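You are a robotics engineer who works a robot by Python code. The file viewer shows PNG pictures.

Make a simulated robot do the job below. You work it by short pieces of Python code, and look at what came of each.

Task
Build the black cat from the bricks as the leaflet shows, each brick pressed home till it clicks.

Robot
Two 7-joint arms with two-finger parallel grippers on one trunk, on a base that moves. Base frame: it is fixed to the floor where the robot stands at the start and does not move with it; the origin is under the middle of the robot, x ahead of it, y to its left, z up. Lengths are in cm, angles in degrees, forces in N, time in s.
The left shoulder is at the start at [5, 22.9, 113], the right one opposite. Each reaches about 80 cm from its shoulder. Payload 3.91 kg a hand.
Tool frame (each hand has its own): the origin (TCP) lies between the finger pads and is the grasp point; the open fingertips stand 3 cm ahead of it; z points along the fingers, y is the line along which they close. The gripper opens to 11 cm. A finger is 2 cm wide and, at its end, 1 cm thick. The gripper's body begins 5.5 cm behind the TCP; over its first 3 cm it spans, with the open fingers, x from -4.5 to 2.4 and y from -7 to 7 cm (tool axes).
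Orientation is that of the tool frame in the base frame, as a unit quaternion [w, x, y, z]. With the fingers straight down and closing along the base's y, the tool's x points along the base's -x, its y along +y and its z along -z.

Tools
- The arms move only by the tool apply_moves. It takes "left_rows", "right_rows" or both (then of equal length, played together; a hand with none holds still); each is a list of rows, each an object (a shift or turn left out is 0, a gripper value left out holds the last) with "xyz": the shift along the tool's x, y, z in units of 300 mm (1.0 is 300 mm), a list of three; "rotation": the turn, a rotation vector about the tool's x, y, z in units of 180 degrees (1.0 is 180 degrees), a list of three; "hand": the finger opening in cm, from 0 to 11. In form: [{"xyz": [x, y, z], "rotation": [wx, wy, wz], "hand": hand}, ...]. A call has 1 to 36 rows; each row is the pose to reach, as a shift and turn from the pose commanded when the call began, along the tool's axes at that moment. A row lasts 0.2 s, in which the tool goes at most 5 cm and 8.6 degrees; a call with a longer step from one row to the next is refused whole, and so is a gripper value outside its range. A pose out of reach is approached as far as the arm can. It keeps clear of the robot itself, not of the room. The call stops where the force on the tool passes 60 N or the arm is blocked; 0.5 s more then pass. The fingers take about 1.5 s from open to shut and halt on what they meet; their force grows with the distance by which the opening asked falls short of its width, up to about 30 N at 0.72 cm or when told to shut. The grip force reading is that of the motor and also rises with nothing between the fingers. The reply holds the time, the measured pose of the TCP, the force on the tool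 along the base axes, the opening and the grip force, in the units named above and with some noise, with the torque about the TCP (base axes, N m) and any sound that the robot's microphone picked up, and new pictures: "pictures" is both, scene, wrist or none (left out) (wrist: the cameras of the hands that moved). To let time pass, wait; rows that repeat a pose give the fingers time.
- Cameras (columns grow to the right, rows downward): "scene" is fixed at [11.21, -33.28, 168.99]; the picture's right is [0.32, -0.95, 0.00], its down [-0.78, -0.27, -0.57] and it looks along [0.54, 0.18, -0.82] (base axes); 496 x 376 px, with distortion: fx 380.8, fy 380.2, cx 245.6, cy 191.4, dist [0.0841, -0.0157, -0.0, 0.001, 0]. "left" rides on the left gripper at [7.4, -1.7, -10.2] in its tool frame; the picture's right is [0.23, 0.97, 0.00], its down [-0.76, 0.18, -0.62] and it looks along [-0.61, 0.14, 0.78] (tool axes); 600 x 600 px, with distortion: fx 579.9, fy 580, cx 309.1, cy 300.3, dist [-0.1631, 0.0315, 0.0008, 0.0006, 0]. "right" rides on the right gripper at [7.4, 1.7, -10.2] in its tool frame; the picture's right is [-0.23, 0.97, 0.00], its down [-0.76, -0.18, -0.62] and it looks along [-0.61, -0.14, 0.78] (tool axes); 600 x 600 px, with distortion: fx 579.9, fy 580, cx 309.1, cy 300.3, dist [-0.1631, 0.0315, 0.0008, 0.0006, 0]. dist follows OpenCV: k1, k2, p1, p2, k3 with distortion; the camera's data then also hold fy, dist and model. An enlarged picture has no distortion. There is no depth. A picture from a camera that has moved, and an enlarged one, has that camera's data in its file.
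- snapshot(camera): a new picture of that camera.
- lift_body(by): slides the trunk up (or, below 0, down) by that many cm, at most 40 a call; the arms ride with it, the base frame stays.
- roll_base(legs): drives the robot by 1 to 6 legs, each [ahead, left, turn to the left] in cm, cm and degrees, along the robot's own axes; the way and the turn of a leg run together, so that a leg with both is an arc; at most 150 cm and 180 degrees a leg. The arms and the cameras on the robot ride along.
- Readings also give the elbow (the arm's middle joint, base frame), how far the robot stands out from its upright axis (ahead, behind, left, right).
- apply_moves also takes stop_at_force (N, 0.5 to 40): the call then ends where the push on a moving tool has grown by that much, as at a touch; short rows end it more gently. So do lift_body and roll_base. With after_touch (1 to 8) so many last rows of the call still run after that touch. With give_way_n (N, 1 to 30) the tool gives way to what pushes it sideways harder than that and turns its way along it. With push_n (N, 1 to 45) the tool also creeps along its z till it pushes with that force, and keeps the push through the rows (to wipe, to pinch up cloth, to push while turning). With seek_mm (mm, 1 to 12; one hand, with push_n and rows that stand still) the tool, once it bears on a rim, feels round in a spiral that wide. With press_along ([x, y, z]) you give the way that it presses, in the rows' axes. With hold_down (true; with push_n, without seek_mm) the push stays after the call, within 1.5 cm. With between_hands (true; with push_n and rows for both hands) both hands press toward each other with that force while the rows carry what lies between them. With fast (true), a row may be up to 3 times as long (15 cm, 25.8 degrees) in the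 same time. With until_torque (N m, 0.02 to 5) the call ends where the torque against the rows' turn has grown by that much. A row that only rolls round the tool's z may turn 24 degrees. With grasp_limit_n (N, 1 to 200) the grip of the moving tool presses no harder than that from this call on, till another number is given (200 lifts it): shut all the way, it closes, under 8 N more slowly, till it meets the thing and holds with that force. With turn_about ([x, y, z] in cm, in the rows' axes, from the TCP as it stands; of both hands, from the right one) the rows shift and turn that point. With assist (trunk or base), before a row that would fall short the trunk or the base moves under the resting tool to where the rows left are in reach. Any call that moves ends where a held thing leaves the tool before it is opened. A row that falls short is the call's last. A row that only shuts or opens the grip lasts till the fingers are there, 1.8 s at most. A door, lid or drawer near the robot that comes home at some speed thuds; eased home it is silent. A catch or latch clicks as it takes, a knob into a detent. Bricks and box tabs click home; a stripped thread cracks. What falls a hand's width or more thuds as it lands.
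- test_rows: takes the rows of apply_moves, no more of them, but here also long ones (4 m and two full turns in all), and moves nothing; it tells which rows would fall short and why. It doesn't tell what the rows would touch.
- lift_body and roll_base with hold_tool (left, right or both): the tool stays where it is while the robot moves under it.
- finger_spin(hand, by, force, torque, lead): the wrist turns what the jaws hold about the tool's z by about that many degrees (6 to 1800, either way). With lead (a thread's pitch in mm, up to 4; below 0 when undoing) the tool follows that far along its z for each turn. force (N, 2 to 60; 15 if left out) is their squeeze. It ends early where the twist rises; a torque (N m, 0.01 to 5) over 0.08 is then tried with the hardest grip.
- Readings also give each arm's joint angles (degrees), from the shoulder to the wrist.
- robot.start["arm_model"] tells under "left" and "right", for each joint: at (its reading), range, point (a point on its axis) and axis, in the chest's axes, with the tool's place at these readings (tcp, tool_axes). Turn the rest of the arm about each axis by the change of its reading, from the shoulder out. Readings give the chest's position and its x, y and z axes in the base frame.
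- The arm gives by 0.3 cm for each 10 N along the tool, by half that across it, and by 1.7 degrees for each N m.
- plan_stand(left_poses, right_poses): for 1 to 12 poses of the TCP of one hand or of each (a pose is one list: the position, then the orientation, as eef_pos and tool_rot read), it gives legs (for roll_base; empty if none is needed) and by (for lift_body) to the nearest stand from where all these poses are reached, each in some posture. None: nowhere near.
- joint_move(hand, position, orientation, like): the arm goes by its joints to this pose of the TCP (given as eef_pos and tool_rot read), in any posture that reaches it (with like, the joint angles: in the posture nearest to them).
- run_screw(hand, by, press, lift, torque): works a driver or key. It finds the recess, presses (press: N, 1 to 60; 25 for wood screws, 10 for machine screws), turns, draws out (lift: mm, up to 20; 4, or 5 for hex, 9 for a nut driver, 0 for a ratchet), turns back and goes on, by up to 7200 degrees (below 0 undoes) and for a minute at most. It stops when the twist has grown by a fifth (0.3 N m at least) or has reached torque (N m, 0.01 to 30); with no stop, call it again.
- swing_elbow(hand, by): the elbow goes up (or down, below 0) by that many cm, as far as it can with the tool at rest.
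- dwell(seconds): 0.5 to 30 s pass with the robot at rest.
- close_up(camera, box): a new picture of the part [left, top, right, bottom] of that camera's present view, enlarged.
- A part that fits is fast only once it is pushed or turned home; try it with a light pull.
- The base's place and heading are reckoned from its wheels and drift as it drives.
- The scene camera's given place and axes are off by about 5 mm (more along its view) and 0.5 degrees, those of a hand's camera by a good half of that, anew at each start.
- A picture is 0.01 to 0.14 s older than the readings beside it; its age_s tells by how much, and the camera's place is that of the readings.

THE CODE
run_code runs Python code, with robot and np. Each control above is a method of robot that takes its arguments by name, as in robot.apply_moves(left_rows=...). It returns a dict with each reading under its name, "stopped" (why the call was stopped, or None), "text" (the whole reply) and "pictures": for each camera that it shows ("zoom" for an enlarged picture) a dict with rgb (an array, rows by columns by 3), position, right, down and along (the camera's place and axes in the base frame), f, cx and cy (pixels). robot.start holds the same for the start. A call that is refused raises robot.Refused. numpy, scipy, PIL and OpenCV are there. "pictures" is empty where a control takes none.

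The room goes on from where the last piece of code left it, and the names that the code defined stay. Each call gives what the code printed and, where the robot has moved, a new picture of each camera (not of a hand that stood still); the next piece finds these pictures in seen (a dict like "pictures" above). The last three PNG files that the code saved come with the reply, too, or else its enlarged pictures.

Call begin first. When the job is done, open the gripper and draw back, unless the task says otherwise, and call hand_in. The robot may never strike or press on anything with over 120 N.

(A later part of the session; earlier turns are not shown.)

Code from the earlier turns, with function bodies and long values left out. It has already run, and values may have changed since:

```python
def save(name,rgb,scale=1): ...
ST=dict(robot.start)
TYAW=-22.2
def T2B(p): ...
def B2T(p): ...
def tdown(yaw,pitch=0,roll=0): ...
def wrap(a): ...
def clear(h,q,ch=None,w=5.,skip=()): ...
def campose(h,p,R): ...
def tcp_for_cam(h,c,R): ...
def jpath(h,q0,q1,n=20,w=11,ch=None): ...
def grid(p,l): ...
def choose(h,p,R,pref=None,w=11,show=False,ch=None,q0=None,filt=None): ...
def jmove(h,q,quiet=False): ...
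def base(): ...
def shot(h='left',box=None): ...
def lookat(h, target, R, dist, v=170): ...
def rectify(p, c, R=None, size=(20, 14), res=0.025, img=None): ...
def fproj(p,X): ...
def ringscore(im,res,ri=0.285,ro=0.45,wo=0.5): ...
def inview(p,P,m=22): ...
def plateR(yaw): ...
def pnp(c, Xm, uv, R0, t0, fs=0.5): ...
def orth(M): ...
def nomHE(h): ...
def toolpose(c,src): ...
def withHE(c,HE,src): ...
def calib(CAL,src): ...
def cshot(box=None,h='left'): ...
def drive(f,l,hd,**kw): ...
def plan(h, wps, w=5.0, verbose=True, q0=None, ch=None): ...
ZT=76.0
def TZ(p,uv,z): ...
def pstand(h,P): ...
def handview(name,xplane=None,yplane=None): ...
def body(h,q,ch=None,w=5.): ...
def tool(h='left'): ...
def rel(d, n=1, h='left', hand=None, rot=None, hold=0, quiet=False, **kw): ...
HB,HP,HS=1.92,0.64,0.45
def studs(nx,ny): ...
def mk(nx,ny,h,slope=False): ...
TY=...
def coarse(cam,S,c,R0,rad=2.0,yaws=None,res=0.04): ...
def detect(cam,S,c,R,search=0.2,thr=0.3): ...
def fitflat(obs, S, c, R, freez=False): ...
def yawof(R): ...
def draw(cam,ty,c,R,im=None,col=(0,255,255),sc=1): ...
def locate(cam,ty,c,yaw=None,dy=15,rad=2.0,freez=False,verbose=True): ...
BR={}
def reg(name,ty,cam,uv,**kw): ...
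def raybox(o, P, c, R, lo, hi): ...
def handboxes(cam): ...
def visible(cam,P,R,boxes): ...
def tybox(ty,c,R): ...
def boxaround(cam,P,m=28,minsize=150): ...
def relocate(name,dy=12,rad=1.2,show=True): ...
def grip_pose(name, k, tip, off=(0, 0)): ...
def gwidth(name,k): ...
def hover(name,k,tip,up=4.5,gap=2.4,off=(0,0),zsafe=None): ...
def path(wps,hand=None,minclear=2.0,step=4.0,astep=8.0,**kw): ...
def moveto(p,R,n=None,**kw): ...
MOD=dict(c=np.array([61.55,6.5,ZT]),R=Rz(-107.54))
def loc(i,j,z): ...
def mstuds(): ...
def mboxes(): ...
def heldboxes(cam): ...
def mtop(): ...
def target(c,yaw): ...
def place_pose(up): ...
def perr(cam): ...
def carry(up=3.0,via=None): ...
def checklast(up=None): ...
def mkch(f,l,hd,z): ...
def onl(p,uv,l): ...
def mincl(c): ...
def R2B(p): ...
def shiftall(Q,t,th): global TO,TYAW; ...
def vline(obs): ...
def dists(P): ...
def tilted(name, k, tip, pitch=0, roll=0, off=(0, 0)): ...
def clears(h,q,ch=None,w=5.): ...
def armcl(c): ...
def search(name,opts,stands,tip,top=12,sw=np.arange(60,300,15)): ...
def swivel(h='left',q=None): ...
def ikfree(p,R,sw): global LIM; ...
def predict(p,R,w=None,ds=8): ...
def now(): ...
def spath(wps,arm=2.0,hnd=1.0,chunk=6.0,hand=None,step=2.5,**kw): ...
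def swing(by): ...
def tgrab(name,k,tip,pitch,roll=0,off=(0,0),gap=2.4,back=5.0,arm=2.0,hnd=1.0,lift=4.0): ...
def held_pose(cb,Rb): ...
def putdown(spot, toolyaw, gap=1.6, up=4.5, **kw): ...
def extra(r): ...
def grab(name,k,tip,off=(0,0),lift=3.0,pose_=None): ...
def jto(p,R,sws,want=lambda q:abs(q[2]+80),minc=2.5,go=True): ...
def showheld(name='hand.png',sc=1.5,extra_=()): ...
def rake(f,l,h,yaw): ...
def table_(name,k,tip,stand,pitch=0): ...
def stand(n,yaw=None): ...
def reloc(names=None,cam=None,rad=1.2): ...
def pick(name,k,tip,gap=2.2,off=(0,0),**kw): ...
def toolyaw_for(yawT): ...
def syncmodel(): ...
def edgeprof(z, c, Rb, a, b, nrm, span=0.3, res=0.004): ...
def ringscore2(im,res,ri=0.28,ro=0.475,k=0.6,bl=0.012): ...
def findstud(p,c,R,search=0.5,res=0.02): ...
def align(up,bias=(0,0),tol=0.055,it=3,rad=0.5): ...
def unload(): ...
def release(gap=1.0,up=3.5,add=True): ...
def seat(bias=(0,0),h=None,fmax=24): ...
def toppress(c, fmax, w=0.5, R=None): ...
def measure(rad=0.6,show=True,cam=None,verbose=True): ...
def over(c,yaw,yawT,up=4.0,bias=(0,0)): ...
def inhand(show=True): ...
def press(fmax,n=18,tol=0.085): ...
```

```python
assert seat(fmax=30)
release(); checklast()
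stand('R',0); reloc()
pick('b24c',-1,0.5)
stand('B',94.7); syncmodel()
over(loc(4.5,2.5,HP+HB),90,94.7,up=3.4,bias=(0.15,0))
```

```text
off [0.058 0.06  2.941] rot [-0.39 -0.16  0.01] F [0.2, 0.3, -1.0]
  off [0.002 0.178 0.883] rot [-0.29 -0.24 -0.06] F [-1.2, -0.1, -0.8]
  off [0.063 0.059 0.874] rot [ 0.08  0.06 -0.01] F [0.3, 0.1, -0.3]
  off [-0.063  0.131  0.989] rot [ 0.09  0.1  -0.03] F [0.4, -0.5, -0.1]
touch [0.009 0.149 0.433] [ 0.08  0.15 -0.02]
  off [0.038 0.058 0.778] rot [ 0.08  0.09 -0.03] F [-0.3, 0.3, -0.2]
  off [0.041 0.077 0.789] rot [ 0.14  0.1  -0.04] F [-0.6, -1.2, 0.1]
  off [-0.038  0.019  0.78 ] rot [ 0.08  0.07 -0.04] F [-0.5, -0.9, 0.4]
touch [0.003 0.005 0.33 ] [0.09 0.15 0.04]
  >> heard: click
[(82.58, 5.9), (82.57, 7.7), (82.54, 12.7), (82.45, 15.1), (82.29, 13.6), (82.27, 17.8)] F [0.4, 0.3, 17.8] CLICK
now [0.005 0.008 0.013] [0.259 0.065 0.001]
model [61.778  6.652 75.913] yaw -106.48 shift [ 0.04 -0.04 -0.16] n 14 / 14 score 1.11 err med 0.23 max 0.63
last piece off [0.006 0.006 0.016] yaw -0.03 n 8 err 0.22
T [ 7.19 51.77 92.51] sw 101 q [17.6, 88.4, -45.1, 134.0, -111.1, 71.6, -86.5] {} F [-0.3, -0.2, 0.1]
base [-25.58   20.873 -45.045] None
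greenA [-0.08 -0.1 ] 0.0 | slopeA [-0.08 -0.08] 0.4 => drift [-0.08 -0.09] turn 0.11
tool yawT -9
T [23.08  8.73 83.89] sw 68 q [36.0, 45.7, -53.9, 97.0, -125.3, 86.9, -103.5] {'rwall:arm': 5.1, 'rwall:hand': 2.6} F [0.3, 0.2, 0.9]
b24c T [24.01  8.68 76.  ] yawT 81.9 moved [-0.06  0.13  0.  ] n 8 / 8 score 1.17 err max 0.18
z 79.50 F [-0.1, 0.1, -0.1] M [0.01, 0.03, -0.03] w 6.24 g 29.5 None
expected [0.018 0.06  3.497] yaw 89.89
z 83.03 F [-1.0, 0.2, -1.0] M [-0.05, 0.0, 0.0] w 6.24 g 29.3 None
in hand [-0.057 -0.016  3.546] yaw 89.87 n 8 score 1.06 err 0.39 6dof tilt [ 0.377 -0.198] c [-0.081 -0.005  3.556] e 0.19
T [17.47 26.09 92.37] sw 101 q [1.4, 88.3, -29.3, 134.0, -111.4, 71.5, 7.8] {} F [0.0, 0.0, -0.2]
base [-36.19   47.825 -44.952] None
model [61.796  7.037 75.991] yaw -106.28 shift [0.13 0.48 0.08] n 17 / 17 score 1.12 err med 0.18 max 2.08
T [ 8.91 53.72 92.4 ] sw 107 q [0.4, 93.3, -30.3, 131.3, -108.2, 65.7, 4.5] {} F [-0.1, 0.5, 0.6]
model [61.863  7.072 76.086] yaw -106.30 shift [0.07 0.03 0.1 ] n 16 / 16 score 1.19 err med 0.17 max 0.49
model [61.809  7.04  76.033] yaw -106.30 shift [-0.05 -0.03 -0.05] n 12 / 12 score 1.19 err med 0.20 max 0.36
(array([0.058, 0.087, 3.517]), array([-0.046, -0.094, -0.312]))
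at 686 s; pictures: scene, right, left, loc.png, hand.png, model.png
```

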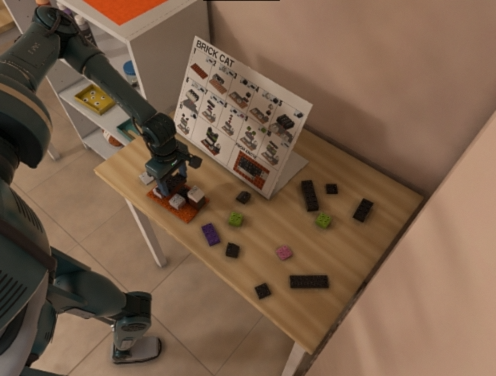

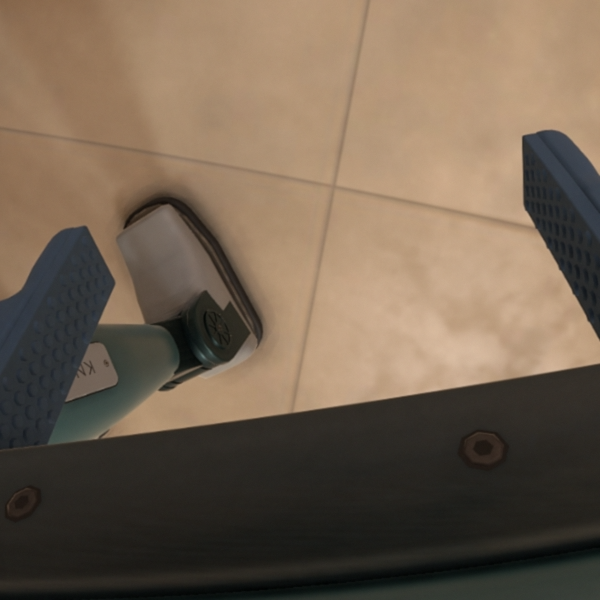

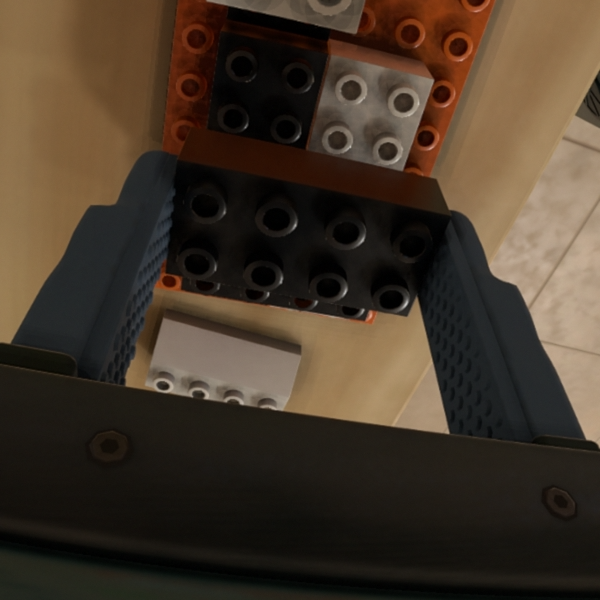

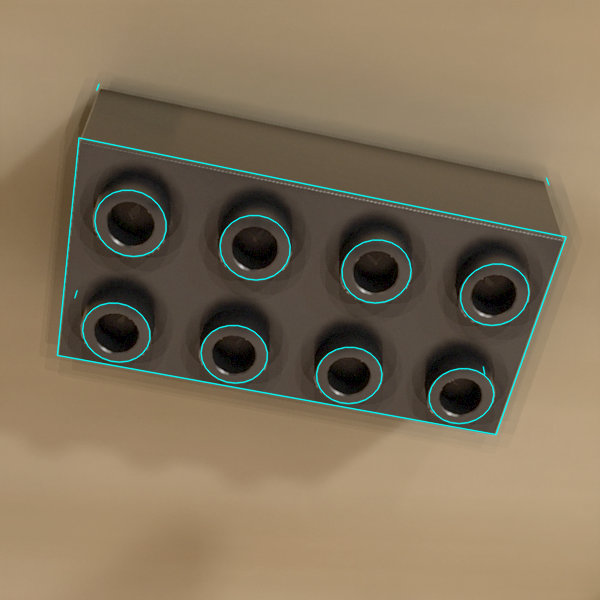

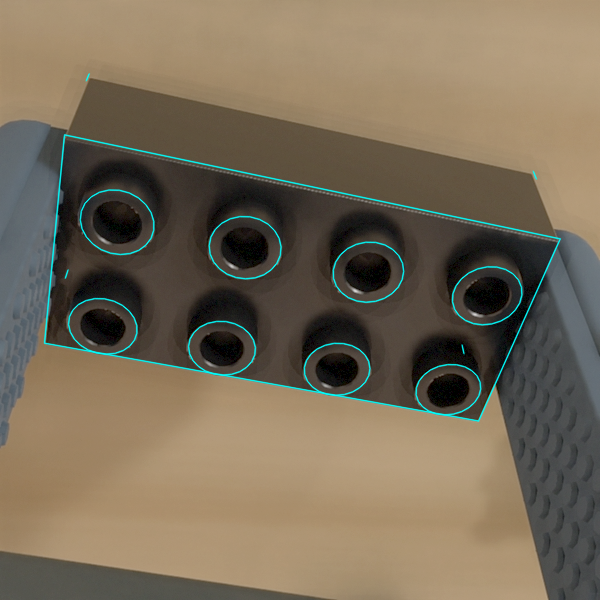

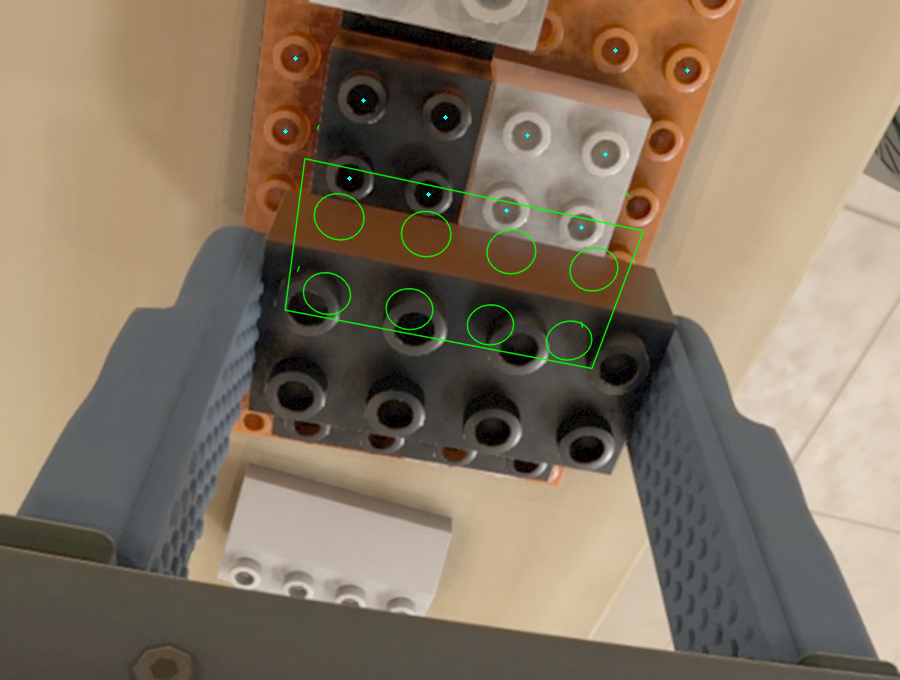

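```python
assert seat((0.15,0),fmax=30)
release(); checklast()
stand('R',10); reloc()
pick('b24b',2,0.7)
stand('B',94.7); syncmodel()
over(loc(3.5,3.5,HP+2*HB),0,94.7,up=3.0)
```

```text
off [0.058 0.087 3.517] rot [-0.05 -0.09 -0.32] F [-0.1, -0.1, -0.2]
  off [ 0.069 -0.009  2.709] rot [ 0.04 -0.1  -0.33] F [-0.1, 0.4, 0.8]
  off [ 0.071 -0.016  2.705] rot [-0.36  0.33  0.22] F [-0.2, 0.0, -0.4]
  off [ 0.072 -0.016  2.706] rot [-0.36  0.33  0.21] F [-0.2, 0.0, -0.4]
  off [0.09  0.008 0.782] rot [-0.05 -0.03  0.04] F [0.5, -0.9, 0.1]
  off [0.089 0.008 0.782] rot [-0.05 -0.03  0.04] F [0.5, -0.9, 0.1]
  off [0.093 0.013 0.787] rot [-0.04 -0.03  0.06] F [-0.8, -0.1, 0.5]
  off [0.098 0.017 0.795] rot [-0.02 -0.01  0.06] F [0.0, -0.2, 0.6]
  off [ 0.037 -0.036  0.811] rot [-0.03 -0.1   0.09] F [0.0, 0.5, 0.1]
touch [-0.019 -0.003  0.297] [-0.   -0.03 -0.13]
  >> heard: click
[(82.52, 5.5), (82.43, 8.2), (82.4, 12.2), (82.37, 15.5), (81.99, 13.9), (81.98, 17.8)] F [0.0, 3.4, 17.8] CLICK
now [-0.011  0.001 -0.008] [ 0.163  0.001 -0.123]
model [61.793  6.833 75.997] yaw -106.20 shift [ 0.02 -0.18  0.07] n 21 / 21 score 1.14 err med 0.19 max 0.52
last piece off [ 0.    -0.005  0.012] yaw 0.05 n 8 err 0.18
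T [ 6.98 52.36 92.36] sw 101 q [1.0, 88.2, -29.1, 134.2, -111.6, 71.4, -77.2] {} F [0.5, -1.0, 0.5]
base [-26.4    20.581 -44.94 ] None
greenA [-0.17 -0.19] 0.1 => drift [-0.17 -0.19] turn 0.09
tool yawT 9
T [39.53 11.53 84.25] sw 60 q [43.7, 40.1, -41.2, 61.3, -126.3, 85.2, -118.5] {'rwall:hand': 5.6} F [0.2, -0.2, -0.1]
b24b T [40.36 11.62 76.  ] yawT -171.1 moved [0.08 0.01 0.  ] n 8 / 8 score 1.19 err max 0.26
z 79.59 F [0.4, -0.2, 0.0] M [0.05, -0.03, 0.05] w 3.07 g 30.6 None
expected [-0.043  0.053  3.594] yaw -179.91
z 83.19 F [0.2, 0.1, -0.8] M [0.02, -0.01, 0.04] w 3.07 g 30.0 None
in hand [-0.028 -0.022  3.597] yaw -179.96 n 8 score 1.16 err 0.35 6dof tilt [0.294 0.281] c [-0.057 -0.02   3.624] e 0.30
T [17.43 25.93 92.45] sw 80 q [-22.3, 69.4, 3.0, 134.1, -117.9, 88.9, -0.6] {} F [0.2, -0.2, 0.9]
base [-35.685  46.693 -44.834] None
model [61.392  6.949 75.983] yaw -106.21 shift [-0.2   0.3  -0.01] n 9 / 9 score 1.14 err med 0.13 max 0.50
T [10.5  55.43 92.35] sw 81 q [-38.9, 66.2, 22.3, 130.9, -116.0, 88.4, -11.4] {} F [-0.7, 0.6, -0.8]
model [61.463  6.866 76.022] yaw -106.02 shift [ 0.07 -0.08  0.04] n 9 / 9 score 1.13 err med 0.12 max 0.16
model [61.521  6.848 76.037] yaw -106.04 shift [ 0.06 -0.02  0.02] n 8 / 8 score 1.12 err med 0.19 max 0.46
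(array([ 0.069, -0.181,  2.993]), array([ 0.073, -0.014, -0.005]))
at 728 s; pictures: scene, right, left, loc.png, hand.png, model.png
```

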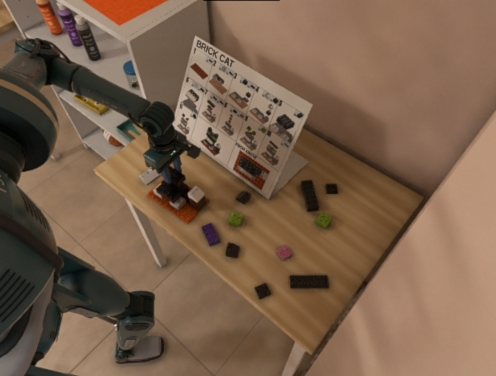

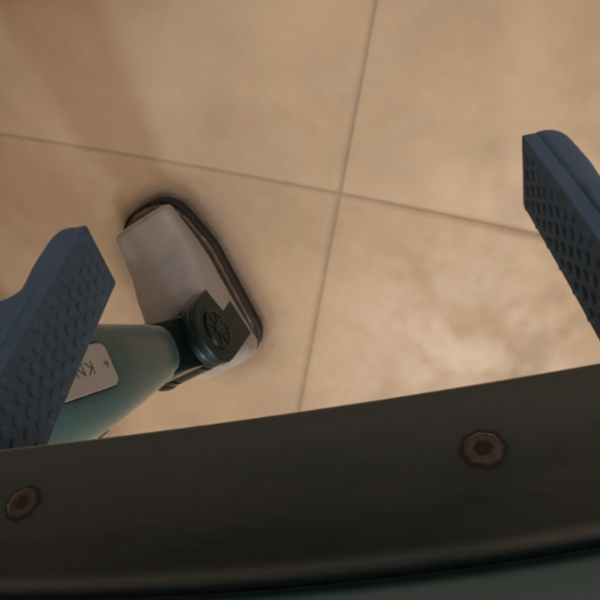

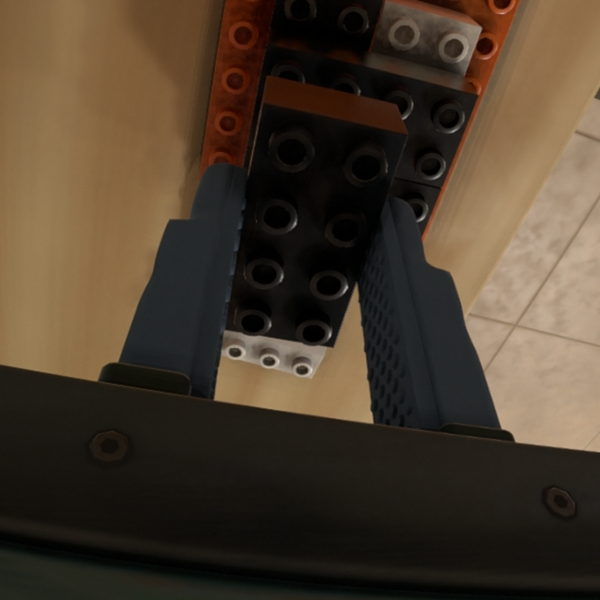

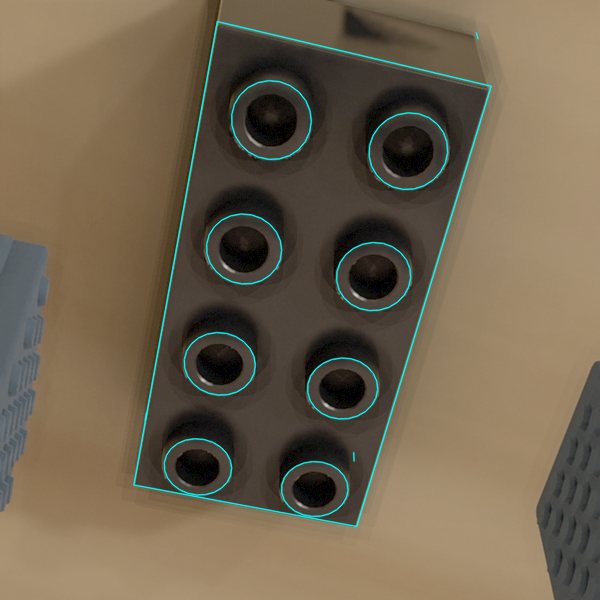

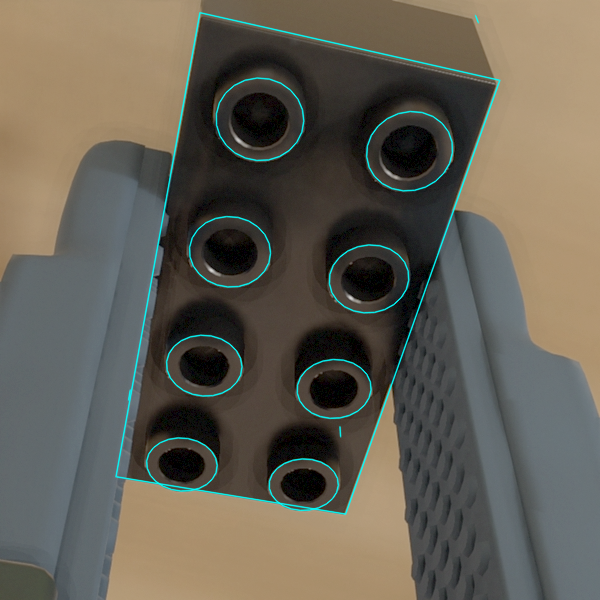

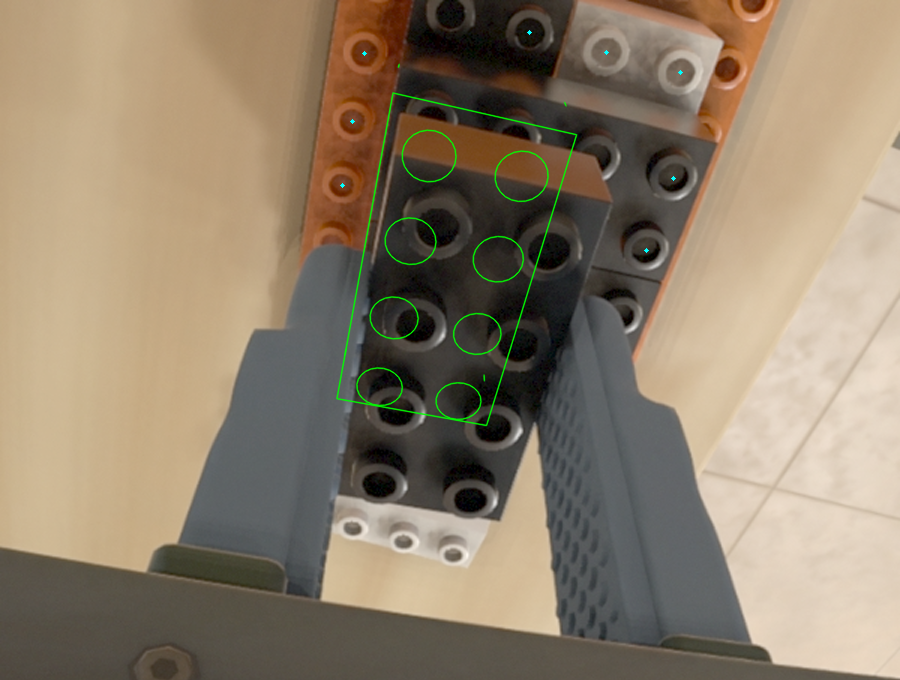

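```python
assert seat(fmax=34)
release(); checklast()
pick('ws24',1,0.35)
over(loc(3.5,1.5,HP+2*HB),0,5.5,up=3.4,bias=(0,-0.15))
```

```text
off [ 0.068 -0.181  2.991] rot [ 0.07 -0.01 -0.  ] F [0.0, -0.8, 0.6]
  off [-0.063 -0.055  0.75 ] rot [ 0.02 -0.02  0.11] F [0.8, 0.3, 0.2]
  off [0.036 0.009 0.756] rot [ 0.03 -0.02  0.1 ] F [0.6, 0.7, 0.5]
touch [-0.    -0.006  0.358] [0.06 0.03 0.02]
  >> heard: click
[(84.42, 4.2), (84.49, 7.2), (84.48, 11.7), (84.47, 13.8), (84.43, 18.6), (84.17, 17.8), (84.15, 19.5), (84.14, 25.7)] F [0.2, 5.3, 25.7] CLICK
now [0.005 0.003 0.017] [ 0.23   0.103 -0.007]
model [61.593  6.689 76.026] yaw -105.98 shift [ 0.07 -0.14 -0.04] n 8 / 8 score 1.11 err med 0.19 max 0.53
last piece off [ 0.011 -0.009  0.009] yaw 0.07 n 8 err 0.16
tool yawT 86
T [11.29 69.77 83.82] sw 72 q [-49.3, 36.2, 38.3, 116.7, -129.5, 85.2, -59.2] {} F [-0.7, -0.2, 0.0]
Traceback (most recent call last):
  File "code93", line 9, in pick
    assert relocate(name,rad=0.75 if len(TY[BR[name]['ty']]['S'])<4 else 1.2)
           ~~~~~~~~^^^^^^^^^^^^^^^^^^^^^^^^^^^^^^^^^^^^^^^^^^^^^^^^^^^^^^^^^^
  File "code43", line 33, in relocate
    I,U,sc=detect(z,S,c,R); c,R,e=fitflat([(z,I,U)],S,c,R)
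                                  ~~~~~~~^^^^^^^^^^^^^^^^^
  File "code42", line 31, in fitflat
    s=least_squares(f,np.zeros(4 if freez else 3),loss='cauchy',f_scale=0.6); e=np.linalg.norm(f(s.x).reshape(-1,2),axis=1)
  File "code42", line 30, in f
    cc,RR=po(x); return np.concatenate([((fproj(cam,cc+S[I]@RR.T)-U)*580/cam['f']).ravel() for cam,I,U in obs if len(I)])
                        ~~~~~~~~~~~~~~^^^^^^^^^^^^^^^^^^^^^^^^^^^^^^^^^^^^^^^^^^^^^^^^^^^^^^^^^^^^^^^^^^^^^^^^^^^^^^^^^^^
ValueError: need at least one array to concatenate
at 742 s; pictures: scene, left, model.png, check.png
```

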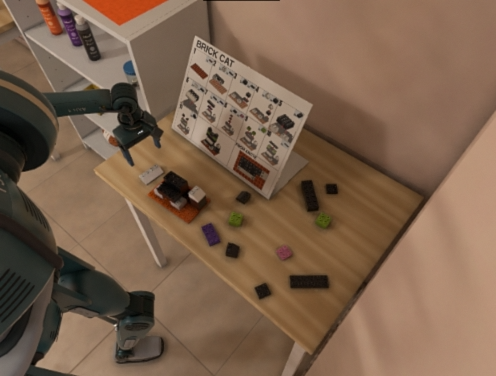

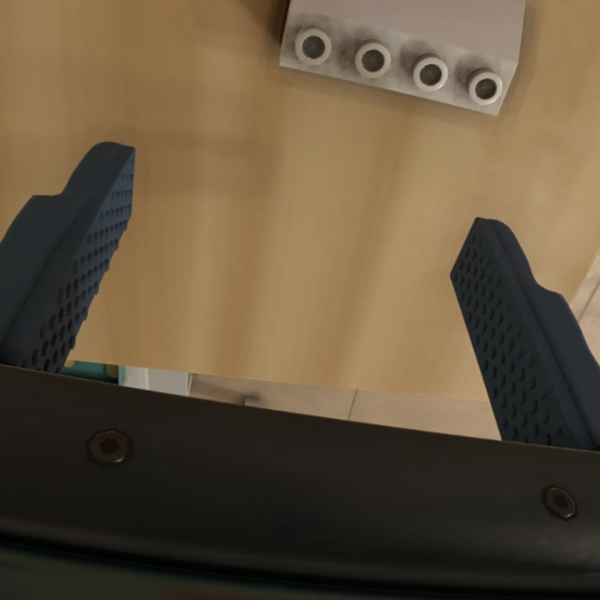

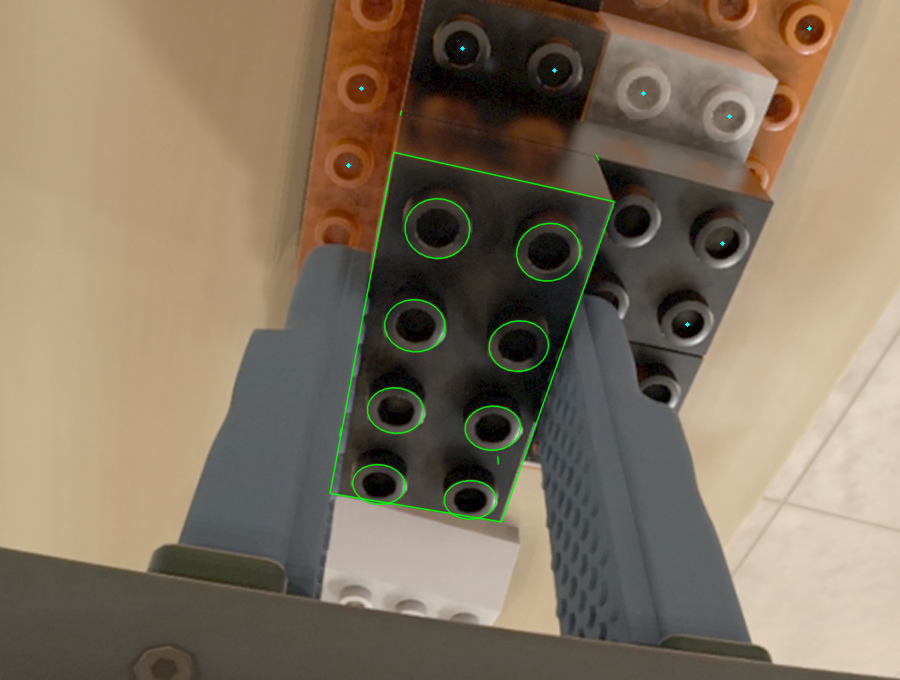

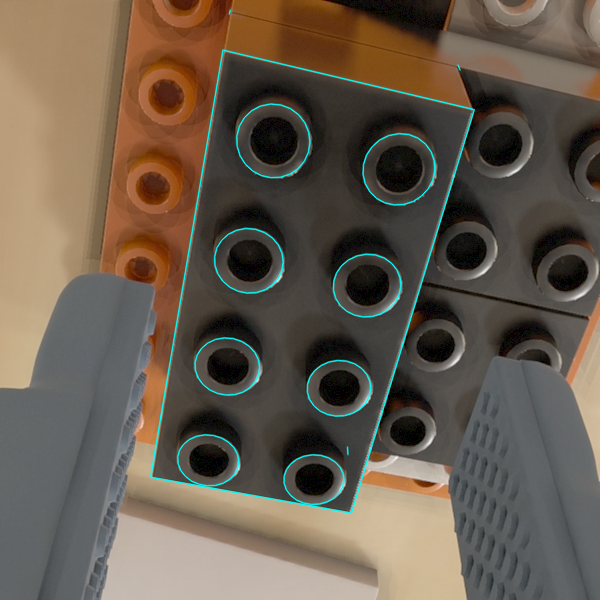

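```python
c_=cshot(); old=BR['ws24']['c'].copy(); reg('ws24','s24',c_,[405,40],yaw=-4+TYAW,dy=25,rad=1.2); print(B2T(old),B2T(BR['ws24']['c']), MOD['R'].T@(BR['ws24']['c']-MOD['c']))
save('a.png',draw(c_,TY['s24'],BR['ws24']['c'],BR['ws24']['R'],sc=1.5)[:400])
p,R=grip_pose('ws24',1,0.35); print(predict(p,R,8.4))
```

```text
ws24 s24 T [ 9.23 65.57 76.  ] yawT -2.8 n 4 / 4 score 1.18 err 0.06 max 0.09
[11.271 70.782 76.   ] [ 9.233 65.57  76.   ] [-11.876   1.069  -0.026]
{}
at 742 s; pictures: a.png
```

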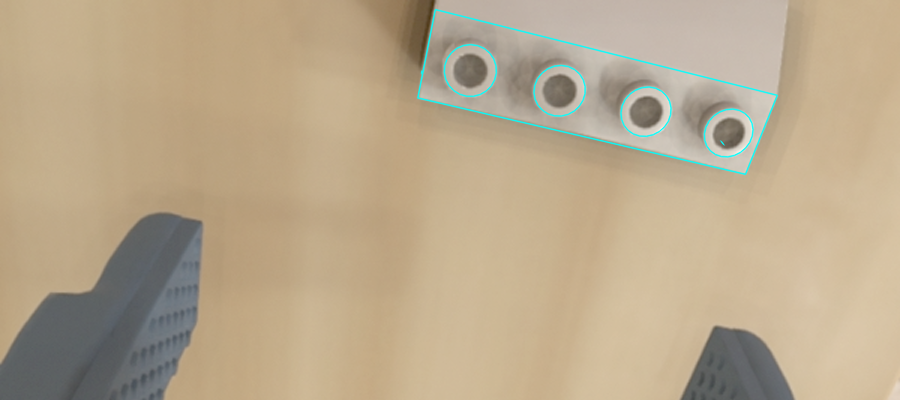

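```python
p0,R0=tool(); spath([(p0+[0,0,8],R0)])
p0,R0=tool(); jto(p0,R0,np.arange(85,140,3),want=lambda q:abs(q[2]+55)+abs(q[0]-20))
pick('ws24',1,0.35)
over(loc(3.5,1.5,HP+2*HB),0,5.5,up=3.4,bias=(0,-0.15))
```

```text
T [11.29 69.75 91.89] sw 69 q [-52.4, 38.2, 51.5, 125.8, -120.8, 96.8, -56.6] {} F [-0.9, -0.3, 0.2]
jto sw 139 [ 30. 118. -82. 126. -97.  37. -36.] ((12.2, 'shelf', 'body'), array([ 9., 48., 89.]), array([12., 70., 92.]))
T [11.36 69.65 91.93] sw 140 q [28.1, 118.6, -80.9, 125.6, -95.6, 36.0, -36.4] {} F [-0.3, -1.0, -0.1]
tool yawT 87
T [ 9.2  64.53 83.75] sw 136 q [24.3, 100.1, -81.5, 122.6, -119.5, 38.8, -10.1] {} F [-0.4, -0.6, 0.3]
ws24 T [ 9.19 65.59 76.  ] yawT -2.8 moved [-0.03  0.03  0.  ] n 4 / 4 score 1.21 err max 0.14
z 79.33 F [0.7, 0.7, -0.1] M [0.0, 0.0, -0.01] w 6.27 g 29.7 None
expected [-0.046  0.062  3.329] yaw -90.03
z 82.91 F [-0.1, -0.5, -0.1] M [0.01, 0.03, -0.02] w 6.27 g 30.0 None
in hand [-0.015 -0.     3.375] yaw -90.09 n 4 score 1.10 err 0.17 
T [ 7.41 55.02 88.31] sw 112 q [23.8, 92.1, -64.4, 132.3, -118.8, 59.5, -80.9] {} F [0.9, 0.4, -1.5]
model [61.545  6.807 75.999] yaw -106.00 shift [-0.05  0.12 -0.03] n 20 / 20 score 1.11 err med 0.29 max 0.76
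model [61.521  6.741 76.087] yaw -106.06 shift [-0.02 -0.07  0.09] n 16 / 16 score 1.14 err med 0.21 max 0.61
(array([-0.07 , -0.169,  3.417]), array([ 0.145, -0.097,  0.19 ]))
at 761 s; pictures: scene, left, loc.png, hand.png, model.png
```

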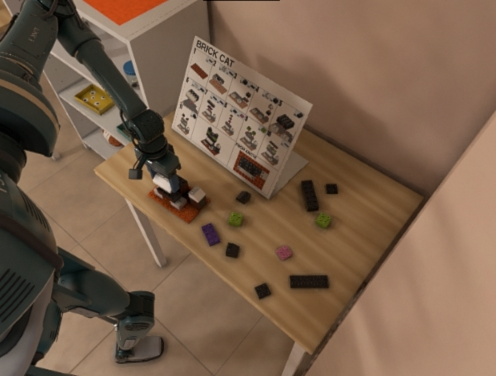

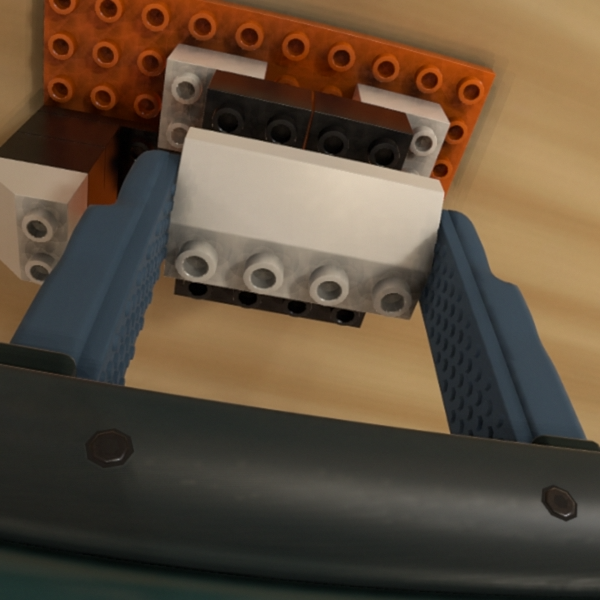

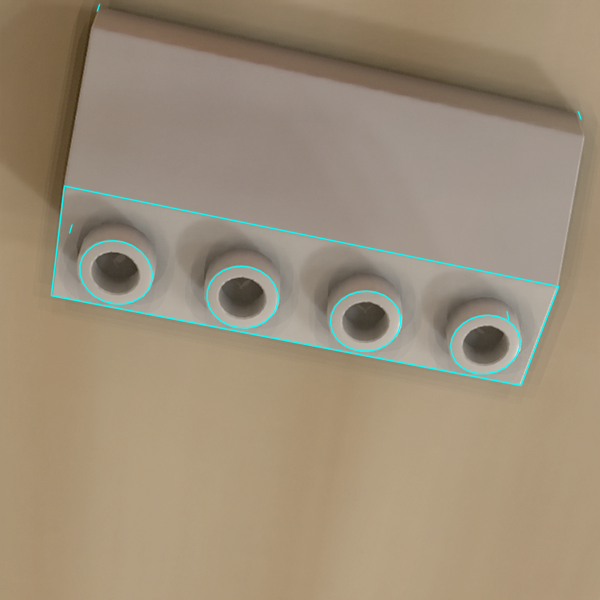

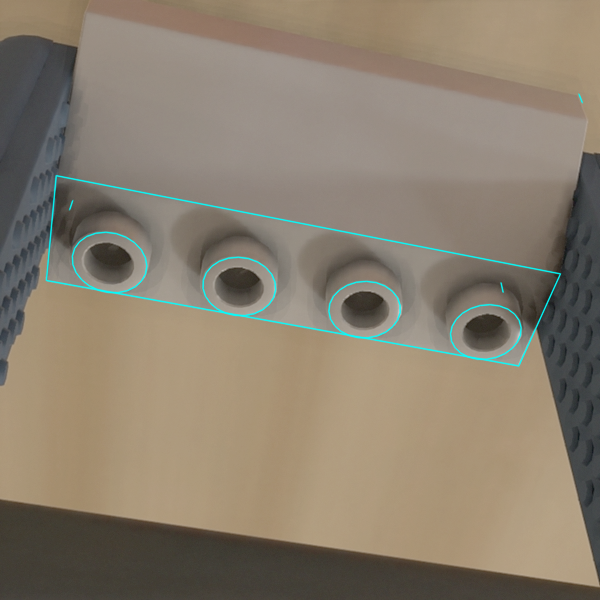

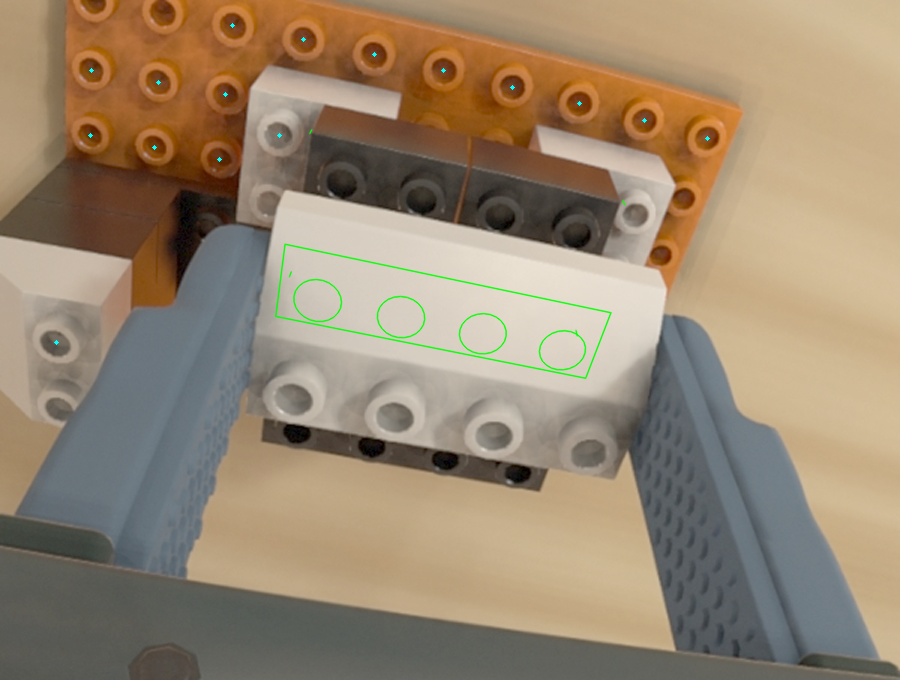

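```python
assert seat((0,-0.15),fmax=34)
release(); checklast()
p0,R0=tool(); spath([(np.r_[p0[:2],90],R0),(T2B([4,37,90]),tdown(40))],hand=8.6,chunk=12,step=4)
c_=cshot(); c,R=locate(c_,'p24',T2B([5.2,38.3,ZT]),rad=2.0); BR['purple']=dict(ty='p24',c=c,R=R)
save('a.png',draw(c_,TY['p24'],c,R,sc=1.5)[:650])
```

```text
off [-0.07  -0.169  3.418] rot [ 0.15 -0.1   0.19] F [-0.2, 0.4, 0.2]
  off [-0.13  -0.083  2.672] rot [ 0.17 -0.06  0.22] F [0.7, -0.3, 0.0]
  off [-0.075 -0.174  2.67 ] rot [0.16 0.   0.26] F [0.0, 0.1, 0.5]
  off [-0.075 -0.174  2.67 ] rot [0.16 0.   0.26] F [0.0, 0.1, 0.5]
  off [-0.004 -0.172  0.811] rot [-0.19 -0.42 -0.29] F [-0.1, 0.5, 0.3]
  off [-0.004 -0.172  0.811] rot [-0.19 -0.42 -0.29] F [-0.1, 0.5, 0.3]
  off [ 0.098 -0.091  0.817] rot [-0.17 -0.02  0.01] F [0.3, 1.0, 0.1]
  off [ 0.019 -0.022  0.807] rot [-0.24  0.04  0.03] F [0.0, -0.3, -0.4]
touch [-0.006  0.044  0.312] [-0.18  0.11  0.07]
  >> heard: click
[(84.18, 5.2), (84.11, 8.1), (84.07, 13.5), (84.07, 16.0), (84.06, 22.0), (83.74, 18.6), (83.76, 20.7)] F [0.7, 3.0, 20.7] CLICK
now [-0.007  0.053 -0.036] [-0.023 -0.045 -0.026]
model [61.478  6.771 75.993] yaw -105.99 shift [-0.02 -0.07  0.02] n 24 / 24 score 1.10 err med 0.34 max 0.79
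last piece off [-0.001  0.025 -0.014] yaw 0.07 n 4 err 0.18
T [ 3.96 36.86 90.16] sw 68 q [36.8, 50.8, -57.8, 122.1, -122.8, 95.8, -34.6] {} F [0.0, 0.5, 0.1]
p24 T [ 6.86 38.34 76.  ] yawT 67.6 n 8 / 8 score 1.16 err 0.18 max 0.31
at 777 s; pictures: scene, left, model.png, check.png, a.png
```

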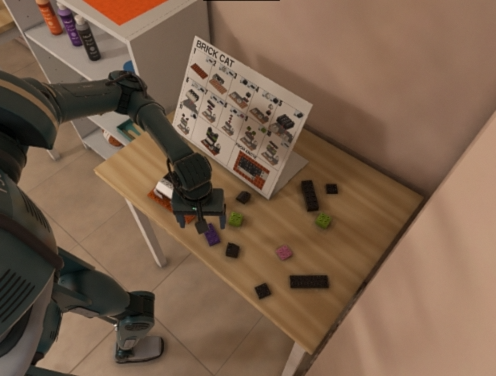

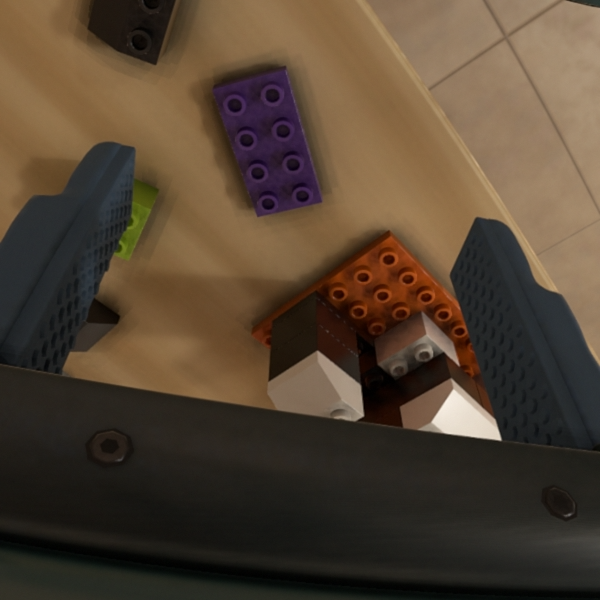

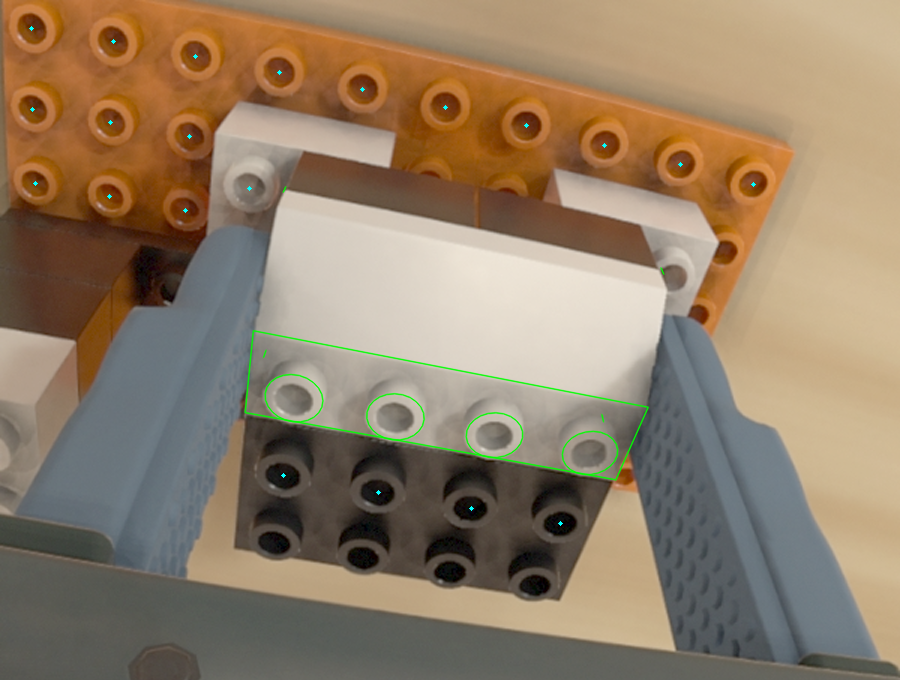

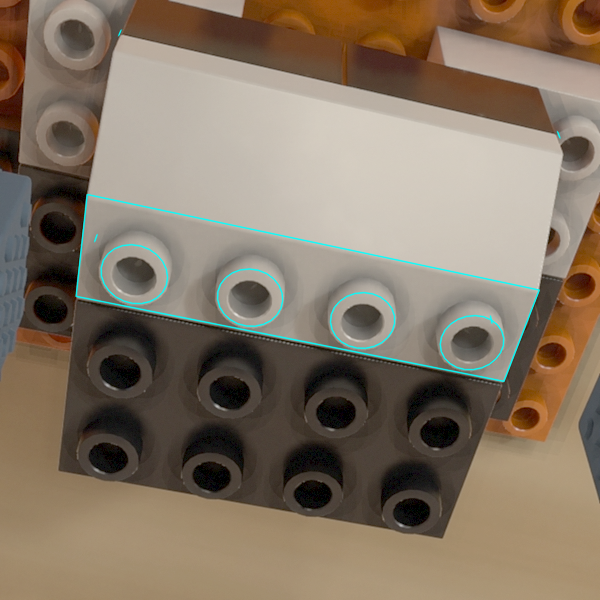

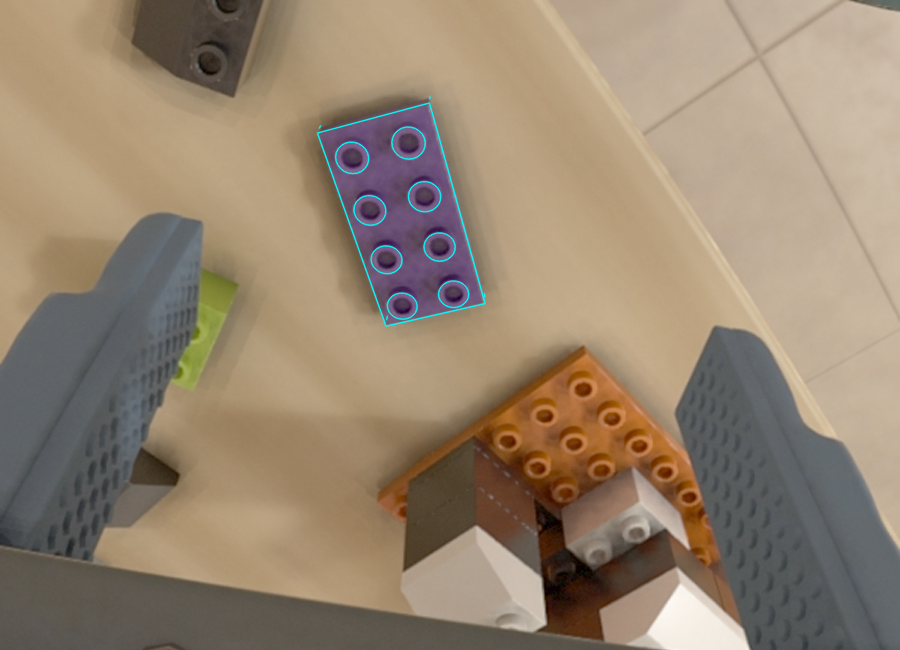

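```python
import inspect
print(BR.keys()); print(now()); print(mtop())
```

```text
dict_keys(['p26', 'greenA', 'slopeA', 'pink', 'p22a', 'b26a', 'greenB', 'slopeB', 'p22b', 'purple'])
T [ 3.96 36.86 90.16] sw 68 q [36.8, 50.8, -57.8, 122.1, -122.8, 95.8, -34.6] {} F [0.0, 0.5, 0.1]
None
83.49
at 777 s; pictures: none, as the robot has not moved
```

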